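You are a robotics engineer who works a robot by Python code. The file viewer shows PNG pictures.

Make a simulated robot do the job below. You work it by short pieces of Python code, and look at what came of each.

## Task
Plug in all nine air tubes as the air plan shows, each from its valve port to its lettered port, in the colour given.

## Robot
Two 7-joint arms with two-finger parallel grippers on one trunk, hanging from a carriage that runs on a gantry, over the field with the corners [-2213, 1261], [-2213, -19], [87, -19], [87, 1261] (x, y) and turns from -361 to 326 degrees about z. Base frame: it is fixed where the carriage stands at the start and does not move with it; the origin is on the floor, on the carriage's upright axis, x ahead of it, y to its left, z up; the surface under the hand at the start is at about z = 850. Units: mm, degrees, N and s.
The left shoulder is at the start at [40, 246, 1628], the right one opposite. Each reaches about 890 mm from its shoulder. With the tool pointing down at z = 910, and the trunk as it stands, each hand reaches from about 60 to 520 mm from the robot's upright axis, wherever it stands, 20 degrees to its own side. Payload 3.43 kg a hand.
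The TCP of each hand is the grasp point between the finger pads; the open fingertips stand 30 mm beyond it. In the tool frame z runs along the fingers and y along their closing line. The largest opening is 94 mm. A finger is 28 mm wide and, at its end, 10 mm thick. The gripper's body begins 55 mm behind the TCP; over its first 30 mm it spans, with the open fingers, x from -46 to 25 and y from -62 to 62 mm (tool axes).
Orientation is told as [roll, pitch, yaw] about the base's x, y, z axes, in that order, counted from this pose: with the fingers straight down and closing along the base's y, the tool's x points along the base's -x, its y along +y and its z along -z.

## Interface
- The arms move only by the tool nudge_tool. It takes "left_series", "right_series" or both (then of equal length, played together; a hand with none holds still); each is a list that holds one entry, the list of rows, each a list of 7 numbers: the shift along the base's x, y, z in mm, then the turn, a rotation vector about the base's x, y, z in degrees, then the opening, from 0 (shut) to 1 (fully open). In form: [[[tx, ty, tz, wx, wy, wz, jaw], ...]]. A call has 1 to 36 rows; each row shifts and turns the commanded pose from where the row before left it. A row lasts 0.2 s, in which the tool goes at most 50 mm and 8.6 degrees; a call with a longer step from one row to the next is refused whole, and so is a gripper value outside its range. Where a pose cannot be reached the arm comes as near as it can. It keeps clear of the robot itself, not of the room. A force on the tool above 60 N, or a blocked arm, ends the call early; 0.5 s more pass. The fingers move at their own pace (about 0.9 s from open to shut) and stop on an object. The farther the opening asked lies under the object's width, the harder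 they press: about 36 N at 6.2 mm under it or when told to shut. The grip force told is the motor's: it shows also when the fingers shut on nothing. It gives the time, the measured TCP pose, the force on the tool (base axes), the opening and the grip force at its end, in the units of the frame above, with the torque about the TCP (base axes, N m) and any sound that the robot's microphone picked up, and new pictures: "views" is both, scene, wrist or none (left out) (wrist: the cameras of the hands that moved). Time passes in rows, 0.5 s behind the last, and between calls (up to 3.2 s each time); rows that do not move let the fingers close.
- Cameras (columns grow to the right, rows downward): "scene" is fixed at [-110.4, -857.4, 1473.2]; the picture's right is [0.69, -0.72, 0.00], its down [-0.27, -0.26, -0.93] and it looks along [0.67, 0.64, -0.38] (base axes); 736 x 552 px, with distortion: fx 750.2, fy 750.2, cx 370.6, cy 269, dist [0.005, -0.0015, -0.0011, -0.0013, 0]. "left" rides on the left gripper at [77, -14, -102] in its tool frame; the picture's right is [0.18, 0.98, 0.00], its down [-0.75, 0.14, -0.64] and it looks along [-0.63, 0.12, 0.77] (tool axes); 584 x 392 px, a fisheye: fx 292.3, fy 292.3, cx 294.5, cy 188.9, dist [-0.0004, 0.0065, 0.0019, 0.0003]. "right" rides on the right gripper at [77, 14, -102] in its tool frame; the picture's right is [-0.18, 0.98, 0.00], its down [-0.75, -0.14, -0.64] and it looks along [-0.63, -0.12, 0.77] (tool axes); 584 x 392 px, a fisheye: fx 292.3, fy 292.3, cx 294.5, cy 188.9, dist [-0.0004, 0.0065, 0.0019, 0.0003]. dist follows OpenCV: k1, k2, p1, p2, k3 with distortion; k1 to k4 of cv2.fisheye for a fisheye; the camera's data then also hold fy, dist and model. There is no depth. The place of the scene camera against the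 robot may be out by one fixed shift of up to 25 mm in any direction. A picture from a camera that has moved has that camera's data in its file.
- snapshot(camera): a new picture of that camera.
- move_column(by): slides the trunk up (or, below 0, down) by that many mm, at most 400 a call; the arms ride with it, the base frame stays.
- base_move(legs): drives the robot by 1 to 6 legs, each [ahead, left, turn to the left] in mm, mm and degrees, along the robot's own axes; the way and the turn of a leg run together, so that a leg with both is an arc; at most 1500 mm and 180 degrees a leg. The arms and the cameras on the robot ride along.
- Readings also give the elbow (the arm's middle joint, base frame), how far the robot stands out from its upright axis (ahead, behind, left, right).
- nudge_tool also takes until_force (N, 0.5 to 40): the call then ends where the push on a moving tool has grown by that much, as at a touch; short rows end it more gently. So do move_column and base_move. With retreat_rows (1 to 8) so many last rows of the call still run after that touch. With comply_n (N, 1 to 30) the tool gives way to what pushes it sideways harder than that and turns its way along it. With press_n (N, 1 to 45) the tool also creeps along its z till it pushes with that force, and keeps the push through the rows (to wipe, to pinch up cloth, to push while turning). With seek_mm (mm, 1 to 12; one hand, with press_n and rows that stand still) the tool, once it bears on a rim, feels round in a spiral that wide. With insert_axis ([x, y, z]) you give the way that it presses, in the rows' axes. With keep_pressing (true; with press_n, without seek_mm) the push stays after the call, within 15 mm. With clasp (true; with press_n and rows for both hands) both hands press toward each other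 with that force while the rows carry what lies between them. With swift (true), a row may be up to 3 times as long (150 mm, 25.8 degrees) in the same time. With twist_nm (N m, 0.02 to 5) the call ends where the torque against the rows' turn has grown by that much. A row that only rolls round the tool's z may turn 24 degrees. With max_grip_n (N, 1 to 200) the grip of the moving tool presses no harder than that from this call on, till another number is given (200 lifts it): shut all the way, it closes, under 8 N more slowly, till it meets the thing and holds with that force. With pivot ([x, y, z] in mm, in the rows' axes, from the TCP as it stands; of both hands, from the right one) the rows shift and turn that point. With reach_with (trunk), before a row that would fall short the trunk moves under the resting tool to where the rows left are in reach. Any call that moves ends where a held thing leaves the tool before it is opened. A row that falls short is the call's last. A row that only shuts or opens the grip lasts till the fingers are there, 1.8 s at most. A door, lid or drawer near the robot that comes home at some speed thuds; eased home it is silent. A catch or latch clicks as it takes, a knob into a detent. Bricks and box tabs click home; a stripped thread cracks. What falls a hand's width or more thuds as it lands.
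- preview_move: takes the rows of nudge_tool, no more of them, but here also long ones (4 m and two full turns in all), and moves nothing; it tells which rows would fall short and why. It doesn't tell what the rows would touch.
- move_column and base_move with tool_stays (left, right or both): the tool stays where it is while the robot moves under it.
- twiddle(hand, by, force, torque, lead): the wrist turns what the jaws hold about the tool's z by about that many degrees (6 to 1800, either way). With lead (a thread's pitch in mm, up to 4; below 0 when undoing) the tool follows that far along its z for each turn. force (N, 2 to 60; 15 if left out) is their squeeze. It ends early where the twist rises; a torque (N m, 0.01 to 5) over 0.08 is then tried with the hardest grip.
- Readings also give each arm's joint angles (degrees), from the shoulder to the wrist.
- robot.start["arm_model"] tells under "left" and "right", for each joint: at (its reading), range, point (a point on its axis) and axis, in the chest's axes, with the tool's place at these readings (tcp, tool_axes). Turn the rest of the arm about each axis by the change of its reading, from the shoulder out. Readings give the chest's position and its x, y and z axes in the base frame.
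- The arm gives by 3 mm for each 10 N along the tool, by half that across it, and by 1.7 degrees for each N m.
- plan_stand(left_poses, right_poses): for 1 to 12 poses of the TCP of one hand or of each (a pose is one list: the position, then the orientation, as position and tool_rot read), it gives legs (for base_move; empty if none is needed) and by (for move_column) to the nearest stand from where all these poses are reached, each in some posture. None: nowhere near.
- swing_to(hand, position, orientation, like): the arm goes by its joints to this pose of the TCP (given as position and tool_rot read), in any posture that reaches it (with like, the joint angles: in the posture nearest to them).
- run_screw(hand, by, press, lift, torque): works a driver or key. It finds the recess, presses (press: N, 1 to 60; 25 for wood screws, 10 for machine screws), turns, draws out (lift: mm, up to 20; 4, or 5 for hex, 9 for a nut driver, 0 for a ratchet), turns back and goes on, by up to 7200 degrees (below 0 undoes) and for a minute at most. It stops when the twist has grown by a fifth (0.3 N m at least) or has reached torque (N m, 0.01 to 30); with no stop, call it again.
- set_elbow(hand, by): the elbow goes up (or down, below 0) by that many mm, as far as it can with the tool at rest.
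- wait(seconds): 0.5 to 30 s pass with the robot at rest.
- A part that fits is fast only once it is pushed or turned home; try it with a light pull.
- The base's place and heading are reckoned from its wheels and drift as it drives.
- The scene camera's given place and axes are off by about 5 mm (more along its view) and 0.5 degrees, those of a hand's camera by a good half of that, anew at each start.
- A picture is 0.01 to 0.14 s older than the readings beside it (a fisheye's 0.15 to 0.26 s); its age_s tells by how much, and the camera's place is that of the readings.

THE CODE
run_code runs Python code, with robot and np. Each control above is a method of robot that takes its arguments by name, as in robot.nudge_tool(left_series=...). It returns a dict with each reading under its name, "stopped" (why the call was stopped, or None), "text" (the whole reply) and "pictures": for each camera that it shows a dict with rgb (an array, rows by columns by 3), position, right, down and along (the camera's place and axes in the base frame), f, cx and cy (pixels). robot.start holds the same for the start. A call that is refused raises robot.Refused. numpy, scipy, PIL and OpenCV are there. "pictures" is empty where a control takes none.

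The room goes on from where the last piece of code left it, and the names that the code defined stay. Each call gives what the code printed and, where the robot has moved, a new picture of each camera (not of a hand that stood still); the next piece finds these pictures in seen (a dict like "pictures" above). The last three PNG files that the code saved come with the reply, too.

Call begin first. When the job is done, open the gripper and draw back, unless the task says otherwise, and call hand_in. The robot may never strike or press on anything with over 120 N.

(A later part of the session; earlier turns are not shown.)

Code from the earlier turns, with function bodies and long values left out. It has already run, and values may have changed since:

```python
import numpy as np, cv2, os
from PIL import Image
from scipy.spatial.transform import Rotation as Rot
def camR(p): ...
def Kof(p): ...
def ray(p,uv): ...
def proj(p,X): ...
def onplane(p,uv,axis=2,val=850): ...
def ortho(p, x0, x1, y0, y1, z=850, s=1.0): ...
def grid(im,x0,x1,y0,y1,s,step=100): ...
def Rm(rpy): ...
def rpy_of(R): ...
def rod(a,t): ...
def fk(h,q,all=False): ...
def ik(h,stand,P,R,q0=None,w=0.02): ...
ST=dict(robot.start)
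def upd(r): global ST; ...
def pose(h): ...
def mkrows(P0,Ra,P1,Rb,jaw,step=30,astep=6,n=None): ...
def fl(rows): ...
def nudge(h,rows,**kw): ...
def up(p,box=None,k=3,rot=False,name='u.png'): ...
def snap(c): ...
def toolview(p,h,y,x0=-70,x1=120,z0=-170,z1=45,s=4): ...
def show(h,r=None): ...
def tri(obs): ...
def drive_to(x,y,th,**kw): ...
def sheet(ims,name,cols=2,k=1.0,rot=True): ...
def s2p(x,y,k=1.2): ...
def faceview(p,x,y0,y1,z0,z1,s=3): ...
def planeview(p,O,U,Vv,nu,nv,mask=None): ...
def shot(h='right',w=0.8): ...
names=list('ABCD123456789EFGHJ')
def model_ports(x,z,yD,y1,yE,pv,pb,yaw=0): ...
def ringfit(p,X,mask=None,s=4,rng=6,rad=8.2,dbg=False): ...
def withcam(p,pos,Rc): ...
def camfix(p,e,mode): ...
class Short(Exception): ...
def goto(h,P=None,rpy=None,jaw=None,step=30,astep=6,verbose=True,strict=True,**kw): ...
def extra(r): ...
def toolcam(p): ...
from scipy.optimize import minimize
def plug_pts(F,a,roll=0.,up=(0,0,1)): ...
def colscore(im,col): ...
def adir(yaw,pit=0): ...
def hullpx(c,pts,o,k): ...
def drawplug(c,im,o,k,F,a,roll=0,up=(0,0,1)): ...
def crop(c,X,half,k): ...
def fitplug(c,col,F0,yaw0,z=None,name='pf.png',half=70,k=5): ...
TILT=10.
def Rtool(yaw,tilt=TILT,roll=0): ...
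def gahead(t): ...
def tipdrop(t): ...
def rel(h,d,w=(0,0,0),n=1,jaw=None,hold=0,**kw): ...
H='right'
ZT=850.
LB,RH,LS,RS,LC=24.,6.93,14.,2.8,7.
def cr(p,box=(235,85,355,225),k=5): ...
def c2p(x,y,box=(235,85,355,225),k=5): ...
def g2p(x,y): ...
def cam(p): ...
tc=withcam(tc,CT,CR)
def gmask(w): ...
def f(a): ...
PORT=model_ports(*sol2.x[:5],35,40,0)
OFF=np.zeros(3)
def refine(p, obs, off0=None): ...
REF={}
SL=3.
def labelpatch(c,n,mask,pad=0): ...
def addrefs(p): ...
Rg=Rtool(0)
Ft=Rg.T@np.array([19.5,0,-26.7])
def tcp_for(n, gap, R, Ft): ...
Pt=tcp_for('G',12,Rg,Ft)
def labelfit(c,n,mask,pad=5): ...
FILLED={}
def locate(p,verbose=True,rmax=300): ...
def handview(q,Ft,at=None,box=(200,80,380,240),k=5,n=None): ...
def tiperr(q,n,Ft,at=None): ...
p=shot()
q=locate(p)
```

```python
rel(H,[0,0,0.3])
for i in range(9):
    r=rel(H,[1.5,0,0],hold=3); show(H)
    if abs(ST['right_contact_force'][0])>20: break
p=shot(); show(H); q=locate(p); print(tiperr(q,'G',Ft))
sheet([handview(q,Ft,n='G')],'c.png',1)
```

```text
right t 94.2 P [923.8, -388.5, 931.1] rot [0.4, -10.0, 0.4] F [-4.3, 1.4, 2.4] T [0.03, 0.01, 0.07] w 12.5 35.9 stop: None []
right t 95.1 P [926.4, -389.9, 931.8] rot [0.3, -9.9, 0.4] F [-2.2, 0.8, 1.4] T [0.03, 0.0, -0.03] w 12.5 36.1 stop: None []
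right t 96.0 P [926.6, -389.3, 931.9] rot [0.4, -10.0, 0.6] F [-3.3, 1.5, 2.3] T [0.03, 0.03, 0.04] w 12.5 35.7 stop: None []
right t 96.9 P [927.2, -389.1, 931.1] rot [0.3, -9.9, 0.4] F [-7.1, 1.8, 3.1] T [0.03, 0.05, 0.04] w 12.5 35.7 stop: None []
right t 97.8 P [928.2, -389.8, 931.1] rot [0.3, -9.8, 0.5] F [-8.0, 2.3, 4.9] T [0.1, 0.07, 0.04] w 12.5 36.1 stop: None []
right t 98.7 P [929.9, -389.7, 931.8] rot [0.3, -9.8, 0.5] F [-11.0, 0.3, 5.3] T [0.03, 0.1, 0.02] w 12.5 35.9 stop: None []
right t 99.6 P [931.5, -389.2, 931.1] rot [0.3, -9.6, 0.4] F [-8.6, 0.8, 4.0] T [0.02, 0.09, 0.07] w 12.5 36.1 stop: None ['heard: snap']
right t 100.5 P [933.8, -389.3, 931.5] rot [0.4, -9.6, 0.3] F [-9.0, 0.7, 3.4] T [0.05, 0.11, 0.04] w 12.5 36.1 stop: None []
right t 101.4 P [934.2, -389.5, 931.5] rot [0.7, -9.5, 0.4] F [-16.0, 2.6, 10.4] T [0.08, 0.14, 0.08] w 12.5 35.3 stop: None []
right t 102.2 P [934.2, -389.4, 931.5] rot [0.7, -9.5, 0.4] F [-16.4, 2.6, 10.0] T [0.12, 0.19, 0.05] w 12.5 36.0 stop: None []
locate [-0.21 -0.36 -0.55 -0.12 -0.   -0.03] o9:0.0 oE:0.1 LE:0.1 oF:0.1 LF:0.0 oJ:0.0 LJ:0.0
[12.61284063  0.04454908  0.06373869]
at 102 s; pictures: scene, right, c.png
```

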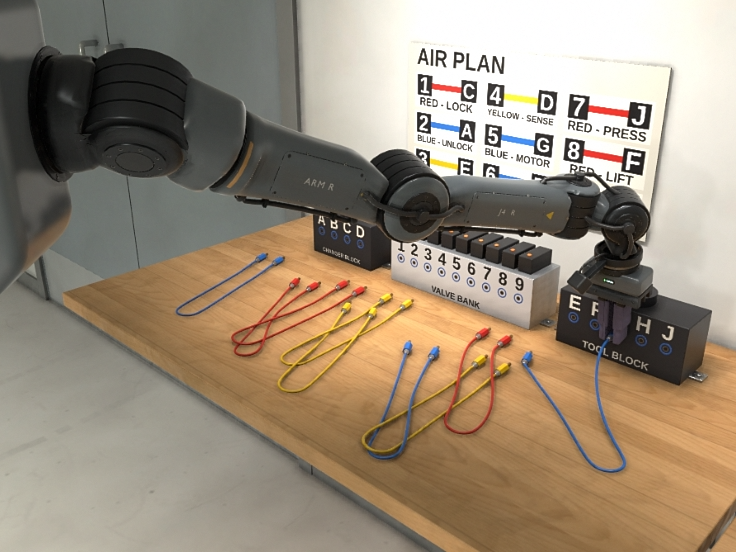

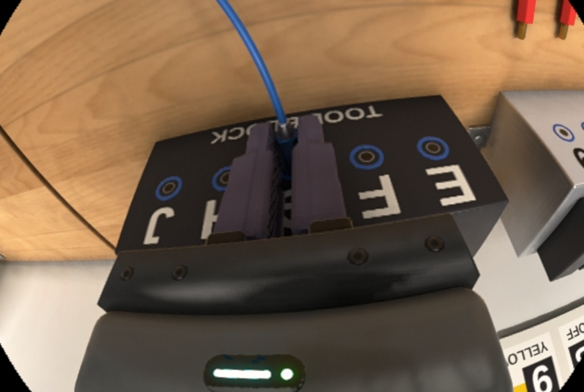

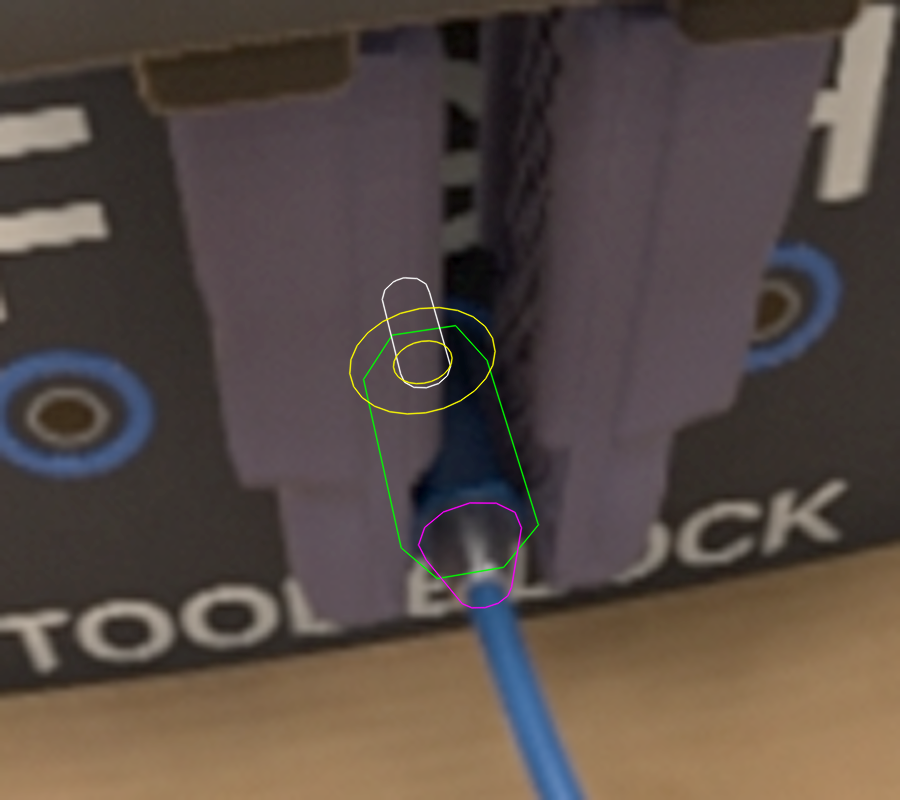

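```python
r=rel(H,[0.8,0,0],hold=3); show(H)
p=shot(); q=locate(p,False); print(tiperr(q,'G',Ft))
for i in range(4):
    r=rel(H,[-1.5,0,0],hold=3); show(H)
    if ST['right_contact_force'][0]>4: break
p=shot(); q=locate(p,False); print(tiperr(q,'G',Ft))
```

```text
right t 103.1 P [934.2, -389.4, 931.5] rot [0.7, -9.5, 0.4] F [-17.3, 3.0, 10.1] T [0.1, 0.21, -0.02] w 12.5 36.1 stop: None []
[12.62425068  0.04624698  0.04790507]
right t 104.8 P [934.1, -389.4, 931.4] rot [0.6, -9.6, 0.4] F [-12.1, 2.7, 7.8] T [0.08, 0.13, 0.06] w 12.5 36.1 stop: None []
right t 105.7 P [934.1, -389.3, 931.3] rot [0.4, -9.8, 0.4] F [-5.3, 2.6, 3.2] T [0.02, 0.11, 0.01] w 12.5 36.1 stop: None []
right t 106.6 P [934.0, -389.3, 931.3] rot [0.3, -9.9, 0.4] F [-2.3, 1.0, 0.1] T [0.05, 0.07, -0.02] w 12.5 36.0 stop: None []
right t 107.5 P [933.8, -389.2, 931.2] rot [0.2, -10.2, 0.4] F [4.8, 0.3, -1.8] T [-0.02, -0.05, 0.0] w 12.5 35.5 stop: None []
[12.55038234  0.09812654  0.19509963]
at 108 s; pictures: scene
```

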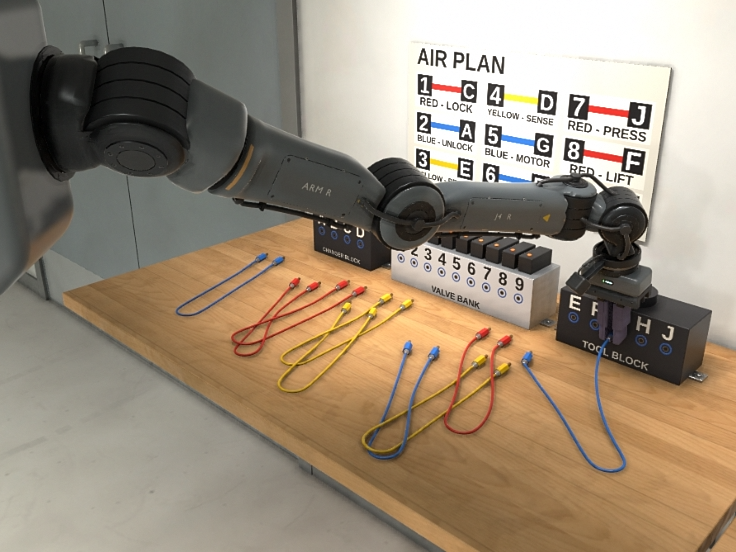

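```python
r=rel(H,[2.0,0,0],hold=2); show(H)
r=rel(H,[0,0,0],jaw=0.24); show(H)
p1=shot()
r=rel(H,[-3,0,25],n=3); show(H)
r=rel(H,[-15,0,15],n=2,jaw=0.6); show(H)
FILLED['G']='blue'
p=shot(); q=locate(p)
def seatview(q,n,half=60,k=6):
    c=cam(q); im,o=crop(c,PORT[n]-[12,0,0],half,k); im=np.clip((im/255.)**0.75*255,0,255).astype(np.uint8); raw=im.copy()
    drawplug(c,im,o,k,PORT[n],[1,0,0]); return raw,im
sheet(list(seatview(q,'G')),'c.png',2)
```

```text
right t 109.0 P [933.9, -389.3, 931.3] rot [0.4, -10.0, 0.4] F [-2.3, 1.6, 1.0] T [0.02, 0.04, 0.03] w 12.5 36.1 stop: None []
right t 110.0 P [934.4, -388.9, 931.9] rot [-0.1, -10.4, 0.5] F [-0.5, -0.7, -0.1] T [-0.01, 0.01, 0.0] w 22.9 0.1 stop: None []
right t 111.8 P [930.8, -388.9, 956.5] rot [-0.1, -10.4, 0.5] F [0.0, 0.7, 0.0] T [0.02, 0.02, 0.0] w 22.9 0.2 stop: None []
right t 112.7 P [914.8, -388.8, 970.3] rot [0.3, -10.1, 0.4] F [-0.8, -0.4, 1.0] T [0.02, 0.0, 0.01] w 56.7 0.0 stop: None []
locate [ 2.12 -1.   -0.58 -0.02 -0.01 -0.  ] o8:0.1 L8:0.2 o9:0.1 L9:0.0 oE:0.0 LE:0.0 LG:0.0
at 114 s; pictures: scene, right, c.png
```

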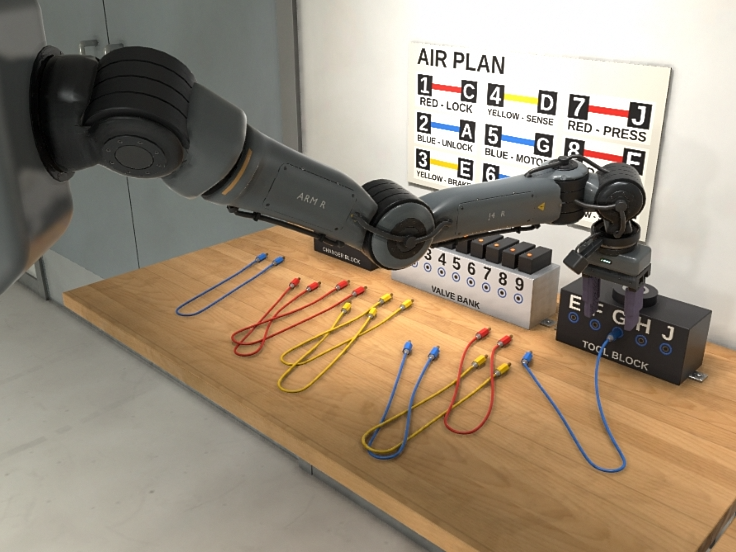

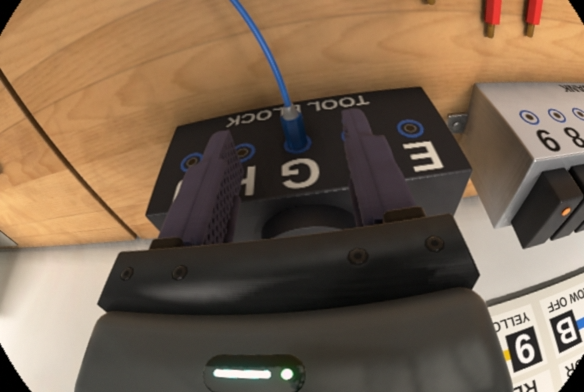

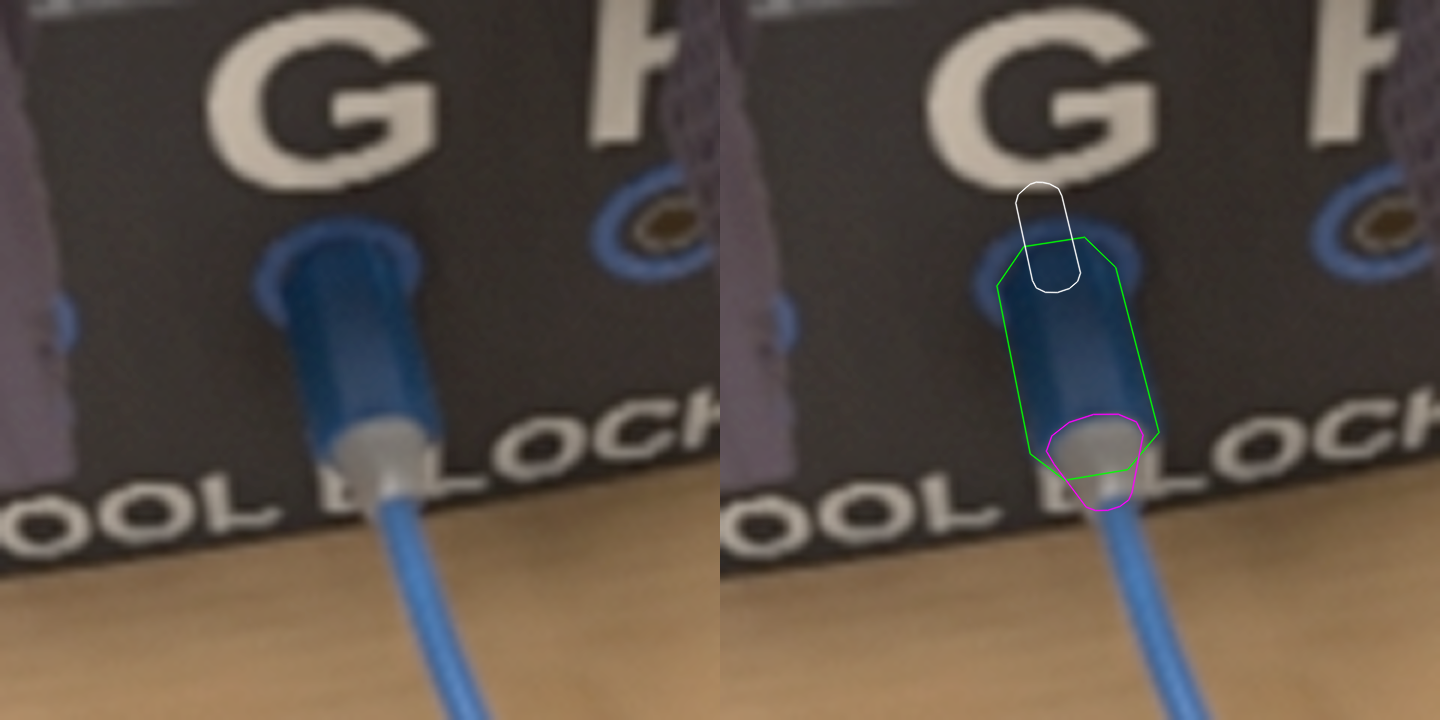

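```python
def topview(p,x0,x1,y0,y1,s=4,name='o.png',step=20):
    q=dict(p); q['P']=p['P']+OFF
    im=grid(ortho(cam(q),x0,x1,y0,y1,ZT+6,s),x0,x1,y0,y1,s,step)
    if name: Image.fromarray(im).save(name)
    return im
goto(H,[830,-305,945],Rtool(20,15),jaw=0.8); p=shot(); print(ST['right_joint angles'])
topview(p,740,960,-420,-140);
```

```text
right t 115.0 P [832.7, -305.8, 945.8] rot [-0.6, -15.2, 19.7] F [1.6, 0.7, 0.2] T [-0.01, -0.01, 0.0] w 75.4 0.1 stop: None []
[17.3, 23.2, 54.7, 81.7, 40.8, -99.6, -72.2]
at 116 s; pictures: scene, right, o.png
```

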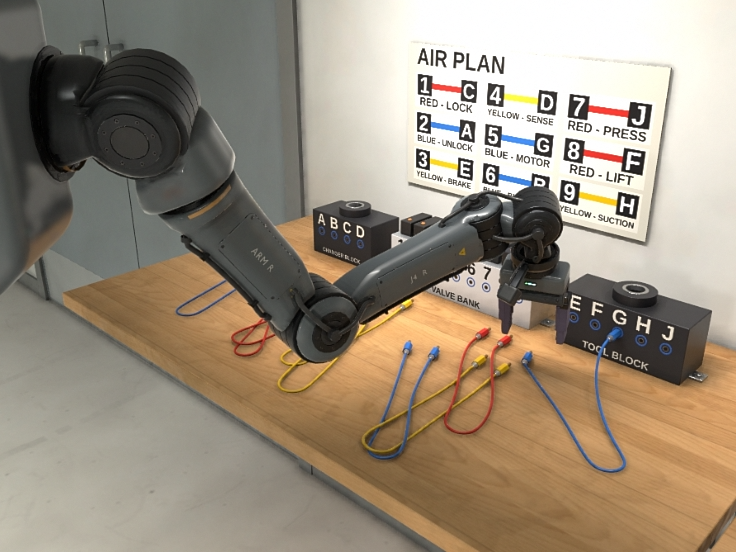

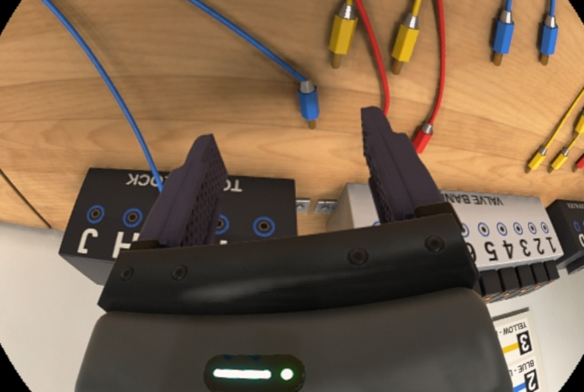

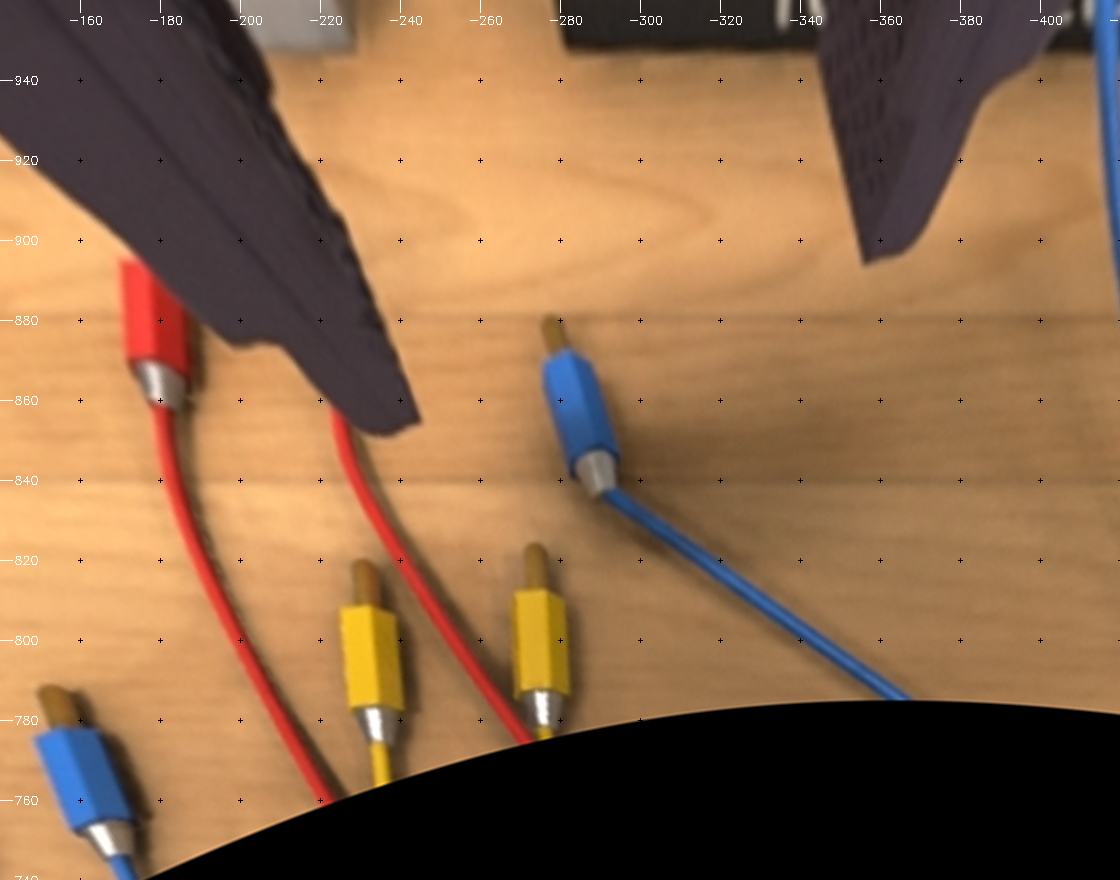

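```python
def wcam(p):
    q=dict(p); q['P']=p['P']+OFF; return cam(q)
def fitplug(c,col,F0,yaw0,z=None,name='pf.png',half=70,k=5,ret=False):
    z=ZT+6 if z is None else z
    F0=np.array([F0[0],F0[1],z]); im,o=crop(c,F0-12*adir(yaw0),half,k); sc=colscore(im,col)-0.5
    cm=dict(c); cm['rgb']=np.repeat(gmask(c['w'])[...,None],3,2); mk,_=crop(cm,F0-12*adir(yaw0),half,k); sc[mk[...,0]<128]=-0.1
    def cost(x):
        b,s,cn=plug_pts([x[0],x[1],z],adir(x[2]))
        m=np.zeros(sc.shape,np.uint8); cv2.fillConvexPoly(m,hullpx(c,b,o,k),255,cv2.LINE_AA,4)
        cv2.fillConvexPoly(m,hullpx(c,cn,o,k),0,cv2.LINE_AA,4)
        m2=np.zeros(sc.shape,np.uint8); cv2.fillConvexPoly(m2,hullpx(c,cn,o,k),255,cv2.LINE_AA,4)
        return -(sc*m).sum()/255+0.5*((sc+0.5)*m2).sum()/255
    x0=np.r_[F0[:2],yaw0]
    for d in(4,1.5):
        r=minimize(cost,x0,method='Nelder-Mead',options=dict(initial_simplex=np.r_[[x0],x0+np.diag([d,d,2*d])],xatol=0.03,fatol=0.5)); x0=r.x
    im=np.clip((im/255.)**0.8*255,0,255).astype(np.uint8)
    drawplug(c,im,o,k,[x0[0],x0[1],z],adir(x0[2]))
    if name: Image.fromarray(np.ascontiguousarray(im[::-1,::-1])).save(name)
    if ret: return np.array([x0[0],x0[1],z]),x0[2],im
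    return np.array([x0[0],x0[1],z]),x0[2]
LB,LC=24.5,6.5
MARG=3.0
def gahead(t): return 14*np.cos(np.radians(t))+30*np.sin(np.radians(t))+MARG
G={}
def hover(col,F,yw,dz=25,jaw=0.45,tilt=TILT):
    P=np.r_[F[:2],0]-gahead(tilt)*adir(yw); P[2]=ZT+tipdrop(tilt)+dz
    goto(H,P-OFF,Rtool(yw,tilt),jaw=jaw,step=20); p=shot()
    F,yw,im=fitplug(wcam(p),col,F,yw,name=None,ret=True); print('hover fit',np.round(F,1),round(yw,1),ST['right_joint angles'])
    G.update(col=col,F=F,yw=yw,tilt=tilt,ims=[im],ph=p)
def descend(jaw=0.27):
    col,F,yw,tilt=G['col'],G['F'],G['yw'],G['tilt']
    P=F-gahead(tilt)*adir(yw); P[2]=ZT+tipdrop(tilt)+16
    goto(H,P-OFF,Rtool(yw,tilt),jaw=jaw,step=10,verbose=False); p=shot()
    F,yw2,im=fitplug(wcam(p),col,F,yw,name=None,ret=True); G['ims'].append(im)
    d=F-gahead(tilt)*adir(yw)-(p['P']+OFF); d[2]=0; print('mid fit',np.round(F,1),round(yw2,1),'corr',np.round(d,1))
    if np.linalg.norm(d)>6 or abs(yw2-yw)>8: sheet(G['ims'],'c.png',len(G['ims']),0.8); raise Short('fit jumped')
    rel(H,d+[0,0,-2],n=1)
    r=rel(H,[0,0,-10],n=4,until_force=3)
    if not r['stopped']: r=rel(H,[0,0,-9],n=8,until_force=3)
    p=shot(); zt=p['P'][2]-tipdrop(tilt); print('touch',r['stopped'] is not None,'table at',round(zt,1),ST['right_contact_force'])
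    # fit with the plug's axis 6 mm over the fingertips
    F2,yw2,im=fitplug(wcam(p),col,F,yw,z=p['P'][2]+OFF[2]-tipdrop(tilt)+6,name=None,ret=True); G['ims'].append(im)
    d=rod([0,0,1],-np.radians(yw))@(F2-p['P']-OFF); print('low fit rel',np.round(d,1),round(yw2-yw,1))
    G.update(d=d,pl=p,zt=zt)
    sheet(G['ims'],'c.png',len(G['ims']),0.8)
    if not r['stopped'] or abs(zt+OFF[2]-ZT)>2.5: raise Short('touch not as expected')
F,yw=fitplug(wcam(p),'blue',[868,-281],15); print(F,yw)
hover('blue',F,yw); descend()
```

```text
[ 866.6414766  -281.62128038  856.        ] 16.578521777529453
right t 116.9 P [847.3, -287.8, 907.6] rot [0.0, -10.1, 17.1] F [0.1, -1.2, 0.1] T [-0.02, -0.06, 0.0] w 42.5 0.1 stop: None []
hover fit [ 866.9 -281.7  856. ] 15.8 [20.7, 24.5, 50.9, 71.0, 40.5, -94.6, -67.3]
mid fit [ 867.2 -282.5  856. ] 15.3 corr [-0.   0.1  0. ]
touch True table at 849.6 [-0.1, -0.5, 0.0]
low fit rel [ 22.1  -0.4 -26. ] -1.3
at 124 s; pictures: scene, right, pf.png, c.png
```

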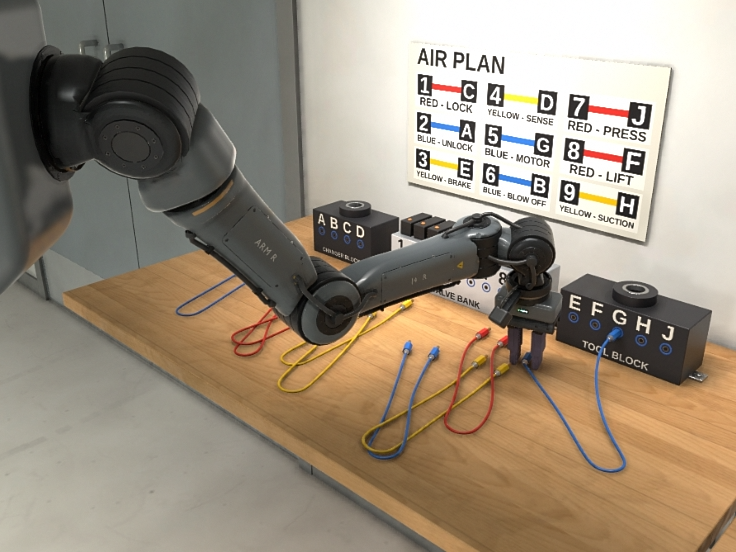

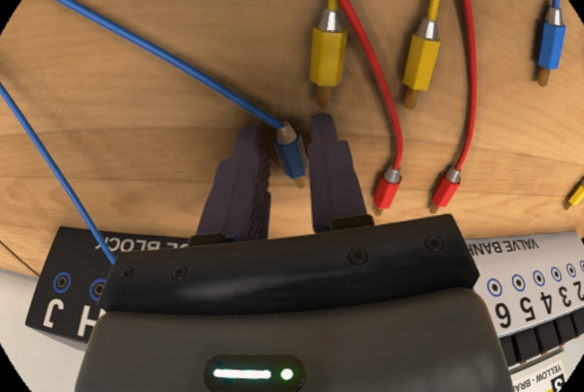

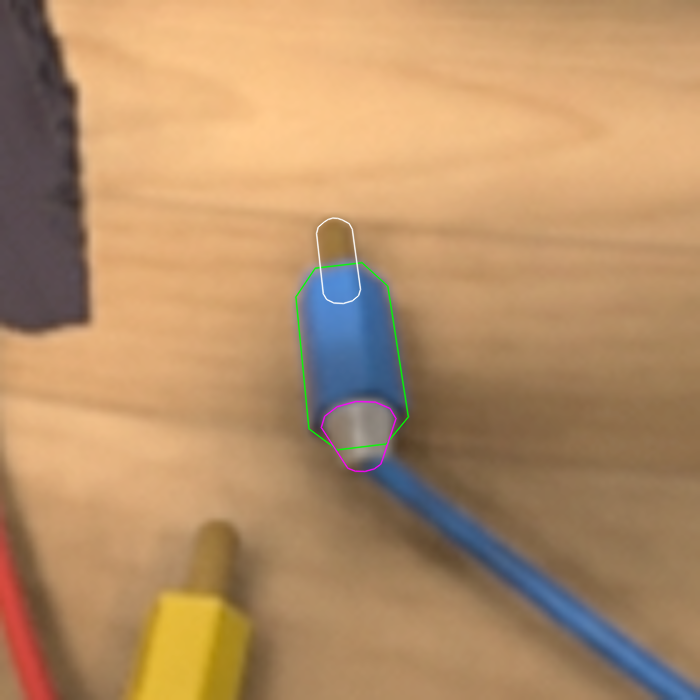

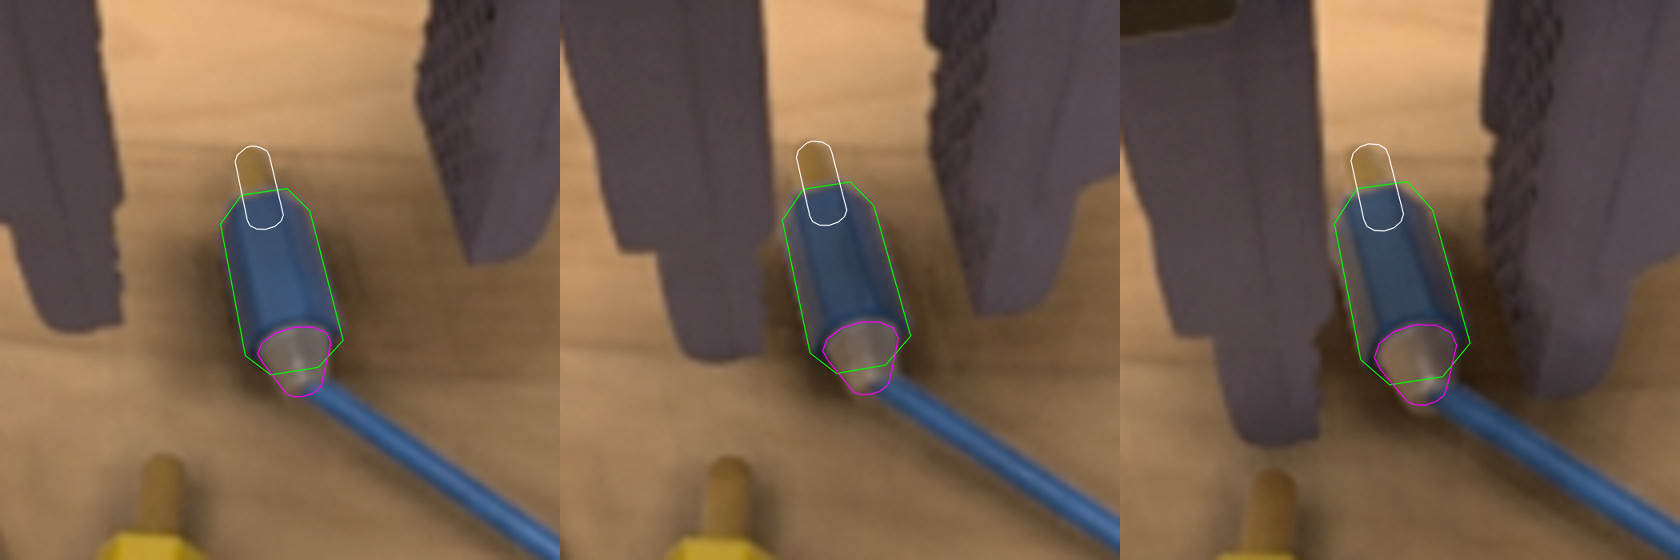

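```python
def grasp(lift=30):
    rel(H,[0,0,0.3]); rel(H,[0,0,0],jaw=0.0); 
    w=ST['right_grip_width']; print('grip',w,ST['right_finger_force'])
    t=G['tilt']; Rg=Rtool(0,t)
    G['Ft']=Rg.T@np.array([G['d'][0],0,-tipdrop(t)+6-0.7]); G['at']=Rg.T@np.array([1.,0,0])
    if not 10<w<14.5: raise Short('odd grip width')
    r=rel(H,[0,0,lift],n=3); show(H)
    p=shot(); G['pg']=p
    sheet([handview(p,G['Ft'],G['at'])],'h.png',1,0.8)
grasp()
goto(H,[830,-280,990],Rtool(10,25),step=20)
goto(H,[790,-150,1000],Rtool(10,25),step=20)
```

```text
grip 12.0 36.2
right t 125.9 P [846.5, -287.3, 911.9] rot [0.2, -9.5, 15.6] F [-0.8, 0.5, 0.3] T [-0.01, 0.0, 0.03] w 12.0 35.9 stop: None []
right t 128.2 P [828.0, -280.5, 990.8] rot [-0.1, -25.2, 9.7] F [0.1, -0.1, 0.4] T [0.0, 0.0, -0.03] w 12.0 36.2 stop: None []
right t 130.1 P [790.8, -150.7, 998.6] rot [0.2, -24.9, 10.1] F [-0.4, -0.1, 1.0] T [0.02, -0.04, 0.0] w 11.9 35.5 stop: None []
at 130 s; pictures: scene, right, h.png
```

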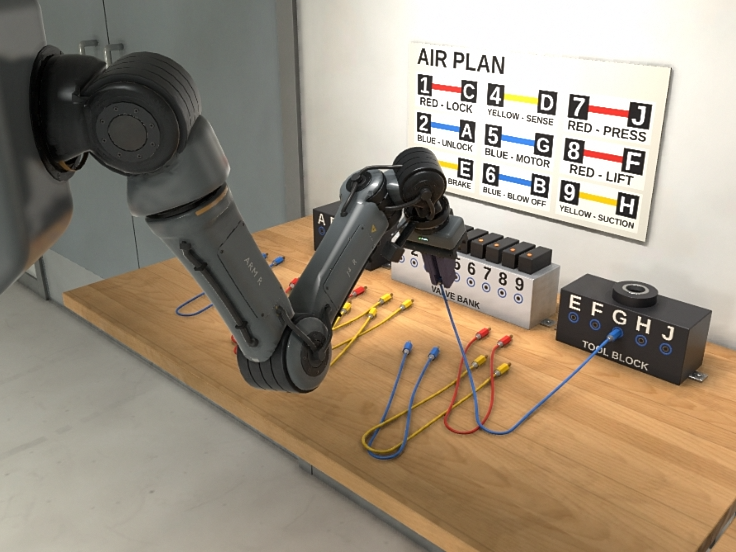

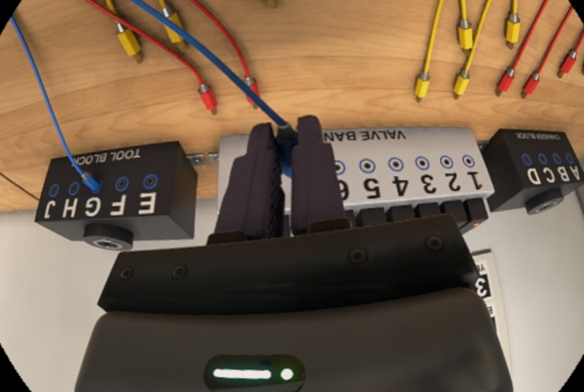

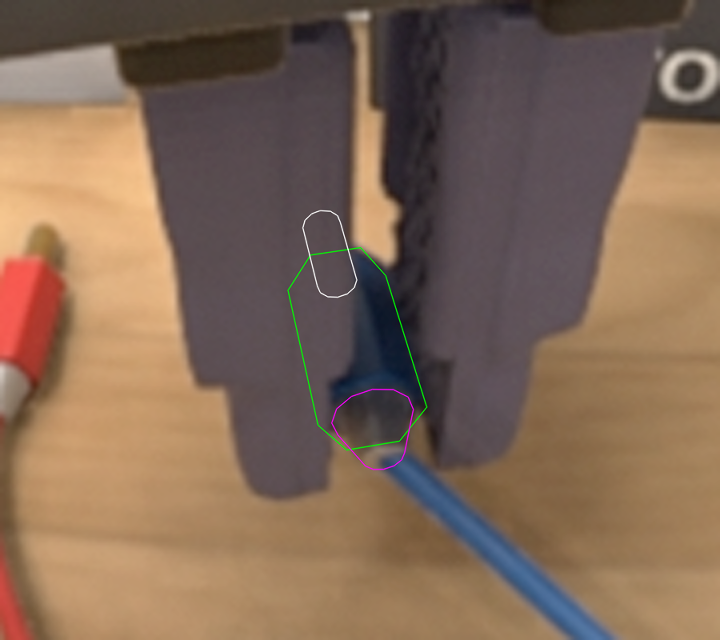

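```python
def aim(n,roll=0,gap=10,pre=True):
    global OFF
    Ft,at=G['Ft'],G['at']; R=Rtool(0,G['tilt'],roll)
    if pre:
        goto(H,PORT[n]-[gap+6+LS,0,-18]-R@Ft-OFF,R,step=15,verbose=False)
    goto(H,PORT[n]-[gap+LS,0,0]-R@Ft-OFF,R,step=8,until_force=6,verbose=False)
    if ST['stopped']: raise Short('touch on the way')
    for it in range(4):
        p=shot(); q=locate(p,verbose=it==0)
        if q is None: raise Short('no fix')
        e=tiperr(q,n,Ft,at); dw=np.degrees(Rot.from_matrix(R@q['R'].T).as_rotvec()); print(' tip',np.round(e,2),'dw',np.round(dw,1),ST['right_contact_force'])
        if it>0 and np.abs(e[1:]).max()<0.35 and e[0]>-6: break
        dw=dw*(np.abs(dw)>0.5)
        lever=q['R']@(Ft+LS*at)
        rel(H,np.array([-4-e[0],-e[1],-e[2]])-np.cross(np.radians(dw),lever),dw,n=2)
    G['q']=q; G['n']=n; G['e']=e
    sheet([handview(q,Ft,at,n=n)],'h.png',1,0.8)
G['Ft']=G['Ft']+Rtool(0).T@[0,0,0.9]
goto(H,[810,-70,975],Rtool(0,18),step=20)
aim('5')
```

```text
right t 132.3 P [810.3, -69.4, 975.8] rot [-0.3, -18.3, 0.3] F [-0.4, -0.3, -0.5] T [-0.01, 0.0, -0.01] w 11.9 36.5 stop: None []
locate [ 0.24  0.09 -0.81 -0.03 -0.02 -0.09] o1:0.0 L1:0.1 o2:0.0 L2:0.2 o3:0.0 o4:0.1 o7:0.1 o8:0.1 o9:0.1 L9:0.2
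 tip [-9.26 -0.28  0.71] dw [-0.1  0.3  0.1] [0.1, 0.1, -0.1]
 tip [-4.32  0.42 -0.06] dw [-0.1  0.3  0.1] [-0.1, 0.1, -0.5]
 tip [-3.69 -0.34 -0.18] dw [-0.1  0.3  0.1] [0.3, -0.4, -0.3]
at 139 s; pictures: scene, right, h.png
```

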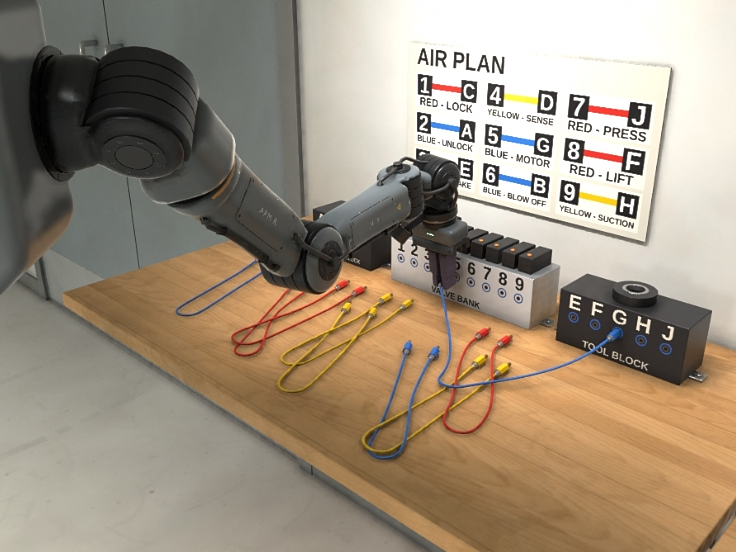

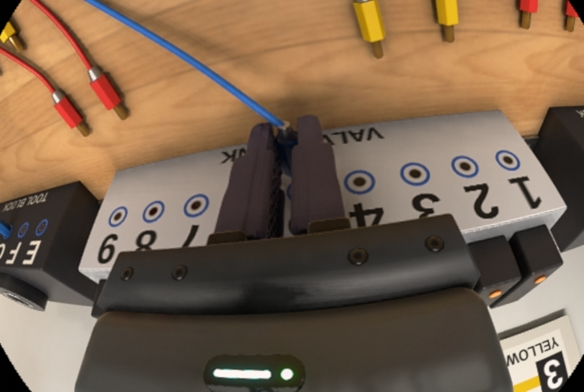

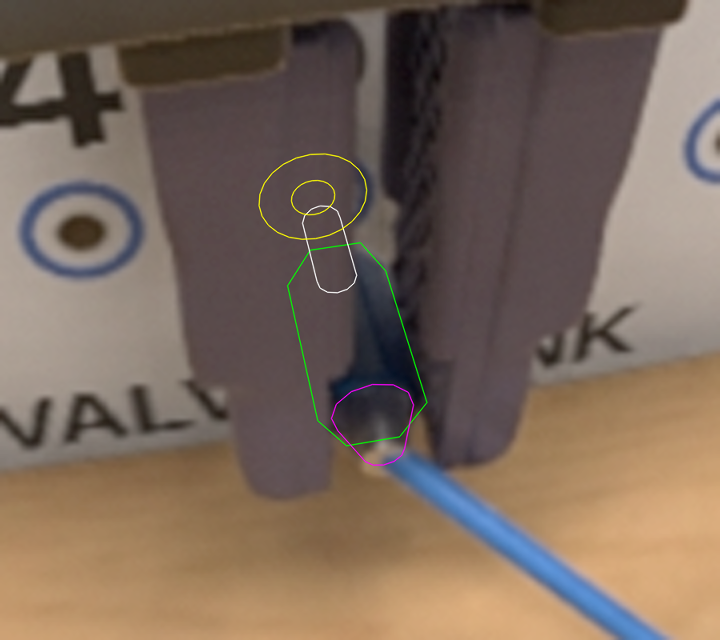

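```python
def frc(): return np.array(ST['right_contact_force'])
def depth():
    p=shot(w=0.5); q=locate(p,False); G['q']=q
    return tiperr(q,G['n'],G['Ft'],G['at']) if q else None
def push(fmax=17):
    x=G['e'][0]; snapd=False; log=[]; adj=np.zeros(2)
    r=rel(H,[-0.5-x,0,0],n=2,hold=2); x=-0.5
    for i in range(22):
        r=rel(H,[1.5,adj[0],adj[1]],hold=3); x+=1.5; f=frc(); s=[l for l in extra(r)]
        snapd|=any('snap' in l or 'click' in l for l in s)
        log.append(f"{x:.1f}:{f.tolist()}{s if s else ''}")
        adj=np.clip(0.12*f[1:]*(np.abs(f[1:])>1.0),-0.5,0.5)
        if r['stopped']: break
        if -f[0]>7 and x<5: print('\n'.join(log)); print('depth',depth()); raise Short('rim')
        if -f[0]>fmax: break
    print(' | '.join(log)); e=depth(); print('snap',snapd,'depth',np.round(e,2)); G['snap']=snapd; G['dep']=e
    if not snapd or e[0]<12: raise Short('not home')
def pulltest():
    for i in range(8):
        r=rel(H,[-(2.0 if frc()[0]<-8 else 1.0),0,0],hold=3)
        if extra(r): print(extra(r))
        if frc()[0]>4: break
    f=frc(); e=depth(); print('pull',f,'depth',np.round(e,2))
    if f[0]<3 or abs(e[0]-G['dep'][0])>0.6: raise Short('gave on pull')
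    r=rel(H,[2.0,0,0],hold=2); print('rest',frc())
def release(jaw=0.23,upv=(-3,0,28)):
    n=G['n']; rel(H,[0,0,0],jaw=jaw); f=frc()
    r=rel(H,upv,n=4,until_force=5)
    if r['stopped']: show(H); raise Short('caught on the way up')
    r=rel(H,[-15,0,15],n=2,jaw=0.6); FILLED[n]=G['col']
    p=shot(); q=locate(p,False); print('open force',f)
    if q: sheet(list(seatview(q,n)),'s.png',2,0.7)
rel(H,[0,0.3,0.5]); push()
```

```text
1.0:[1.8, 0.2, -0.5] | 2.5:[-0.5, 0.0, -0.5] | 4.0:[-1.3, 1.0, -1.8] | 5.5:[-3.0, 0.7, -2.7] | 7.0:[-2.8, 0.9, 1.3] | 8.5:[-3.4, 0.6, 0.6] | 10.0:[-4.6, 1.1, -0.8] | 11.5:[-8.4, 0.0, 1.1] | 13.0:[-10.2, 0.3, 3.5] | 14.5:[-10.6, 0.1, 1.3] | 16.0:[-8.9, 0.6, 0.3] | 17.5:[-8.6, 0.3, 1.0]['heard: snap'] | 19.0:[-10.3, 0.4, 2.4] | 20.5:[-13.5, -0.1, 3.5] | 22.0:[-15.7, -1.0, 2.1] | 23.5:[-19.9, -1.3, 4.2]
snap True depth [14.36  0.13 -0.41]
at 155 s; pictures: scene, right
```

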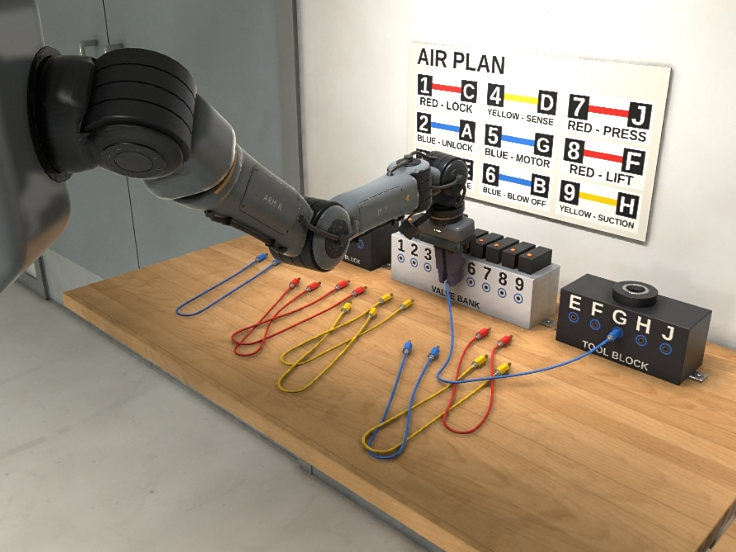

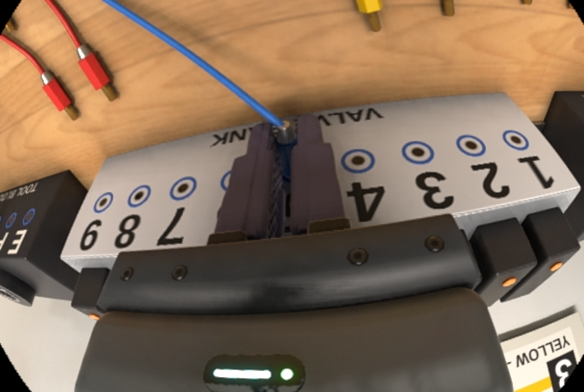

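```python
pulltest(); release()
goto(H,[830,-200,960],Rtool(0,18),jaw=0.8); p=shot()
topview(p,740,960,-340,-60);
```

```text
pull [ 5.2 -0.2 -5.4] depth [14.12  0.11  1.29]
rest [-2.1 -0.7 -1.1]
open force [-0.1  0.1  0.3]
right t 168.5 P [829.3, -199.8, 961.4] rot [0.1, -18.1, 0.1] F [-0.7, -1.3, 0.0] T [0.01, 0.02, 0.01] w 75.2 0.1 stop: None []
at 169 s; pictures: scene, right, s.png, o.png
```

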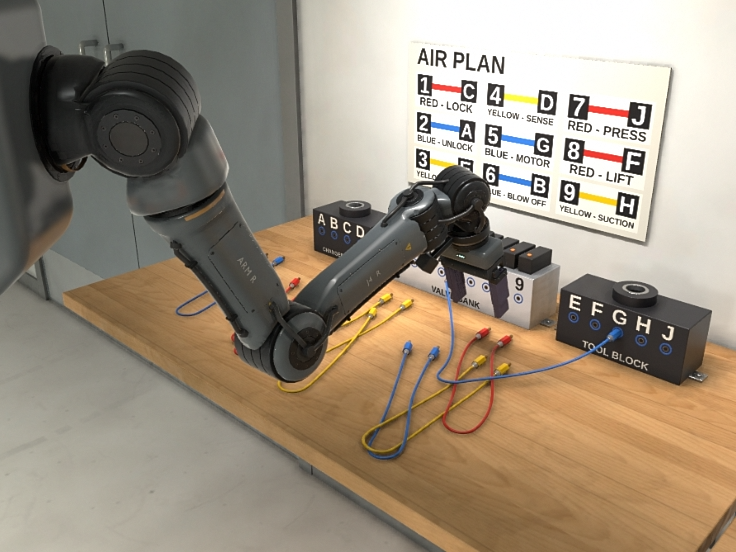

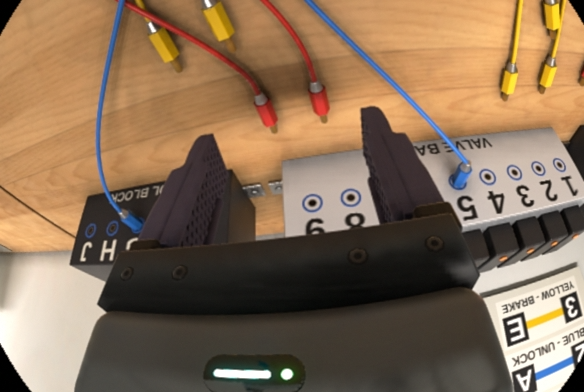

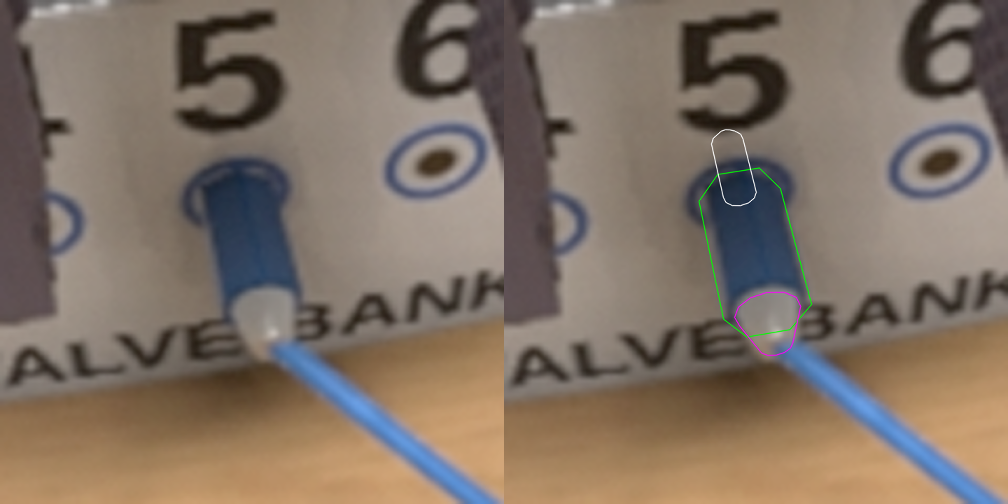

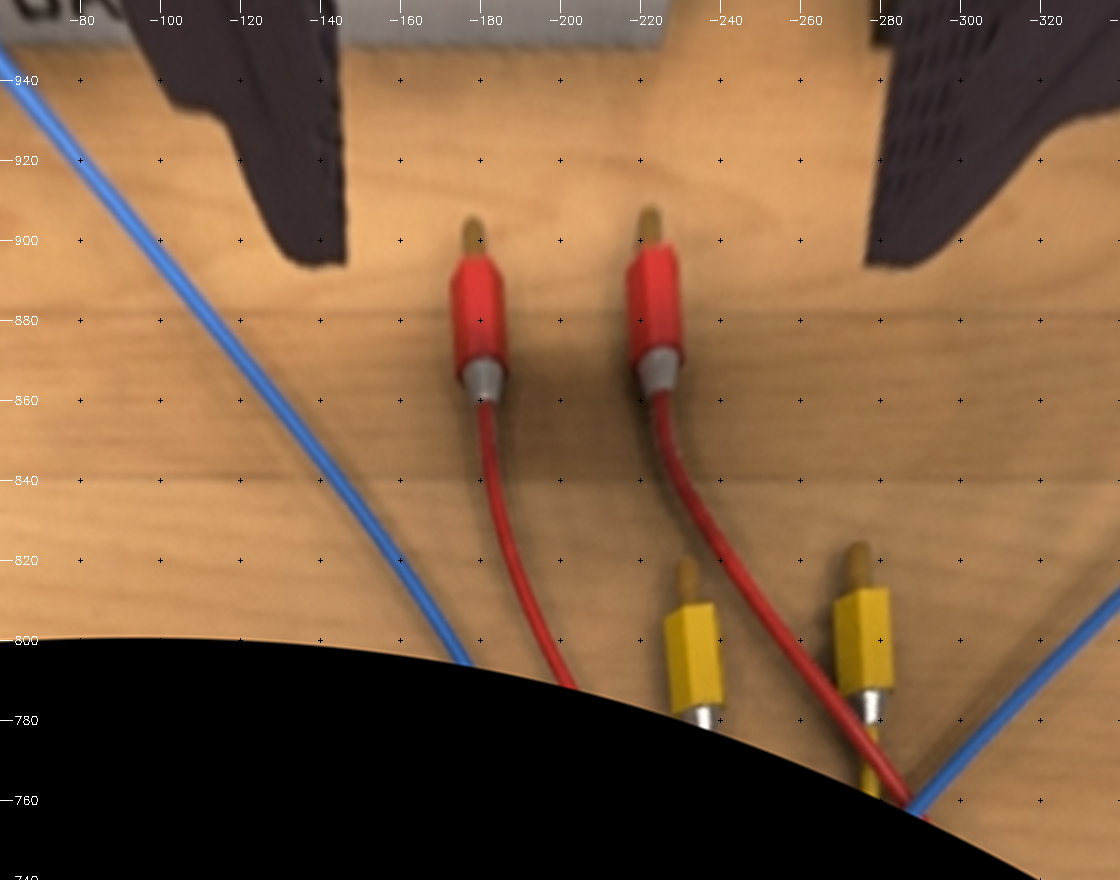

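```python
F,yw=fitplug(wcam(p),'red',[892,-179],1.5,name=None); print(F,yw)
hover('red',F,yw); descend()
```

```text
[ 890.96687237 -178.80036187  856.        ] 4.156571206206141
right t 170.5 P [869.8, -180.8, 905.1] rot [0.2, -10.3, 4.0] F [-0.6, -0.3, 0.2] T [0.02, 0.03, 0.01] w 42.2 0.0 stop: None []
hover fit [ 890.  -178.5  856. ] 4.4 [21.9, 20.4, 41.0, 73.3, 17.4, -92.8, -21.3]
mid fit [ 891.1 -178.7  856. ] 2.9 corr [ 0.8 -0.9  0. ]
touch True table at 849.7 [0.0, 0.0, 0.3]
low fit rel [ 20.    0.4 -26. ] 1.4
at 177 s; pictures: scene, right, c.png
```

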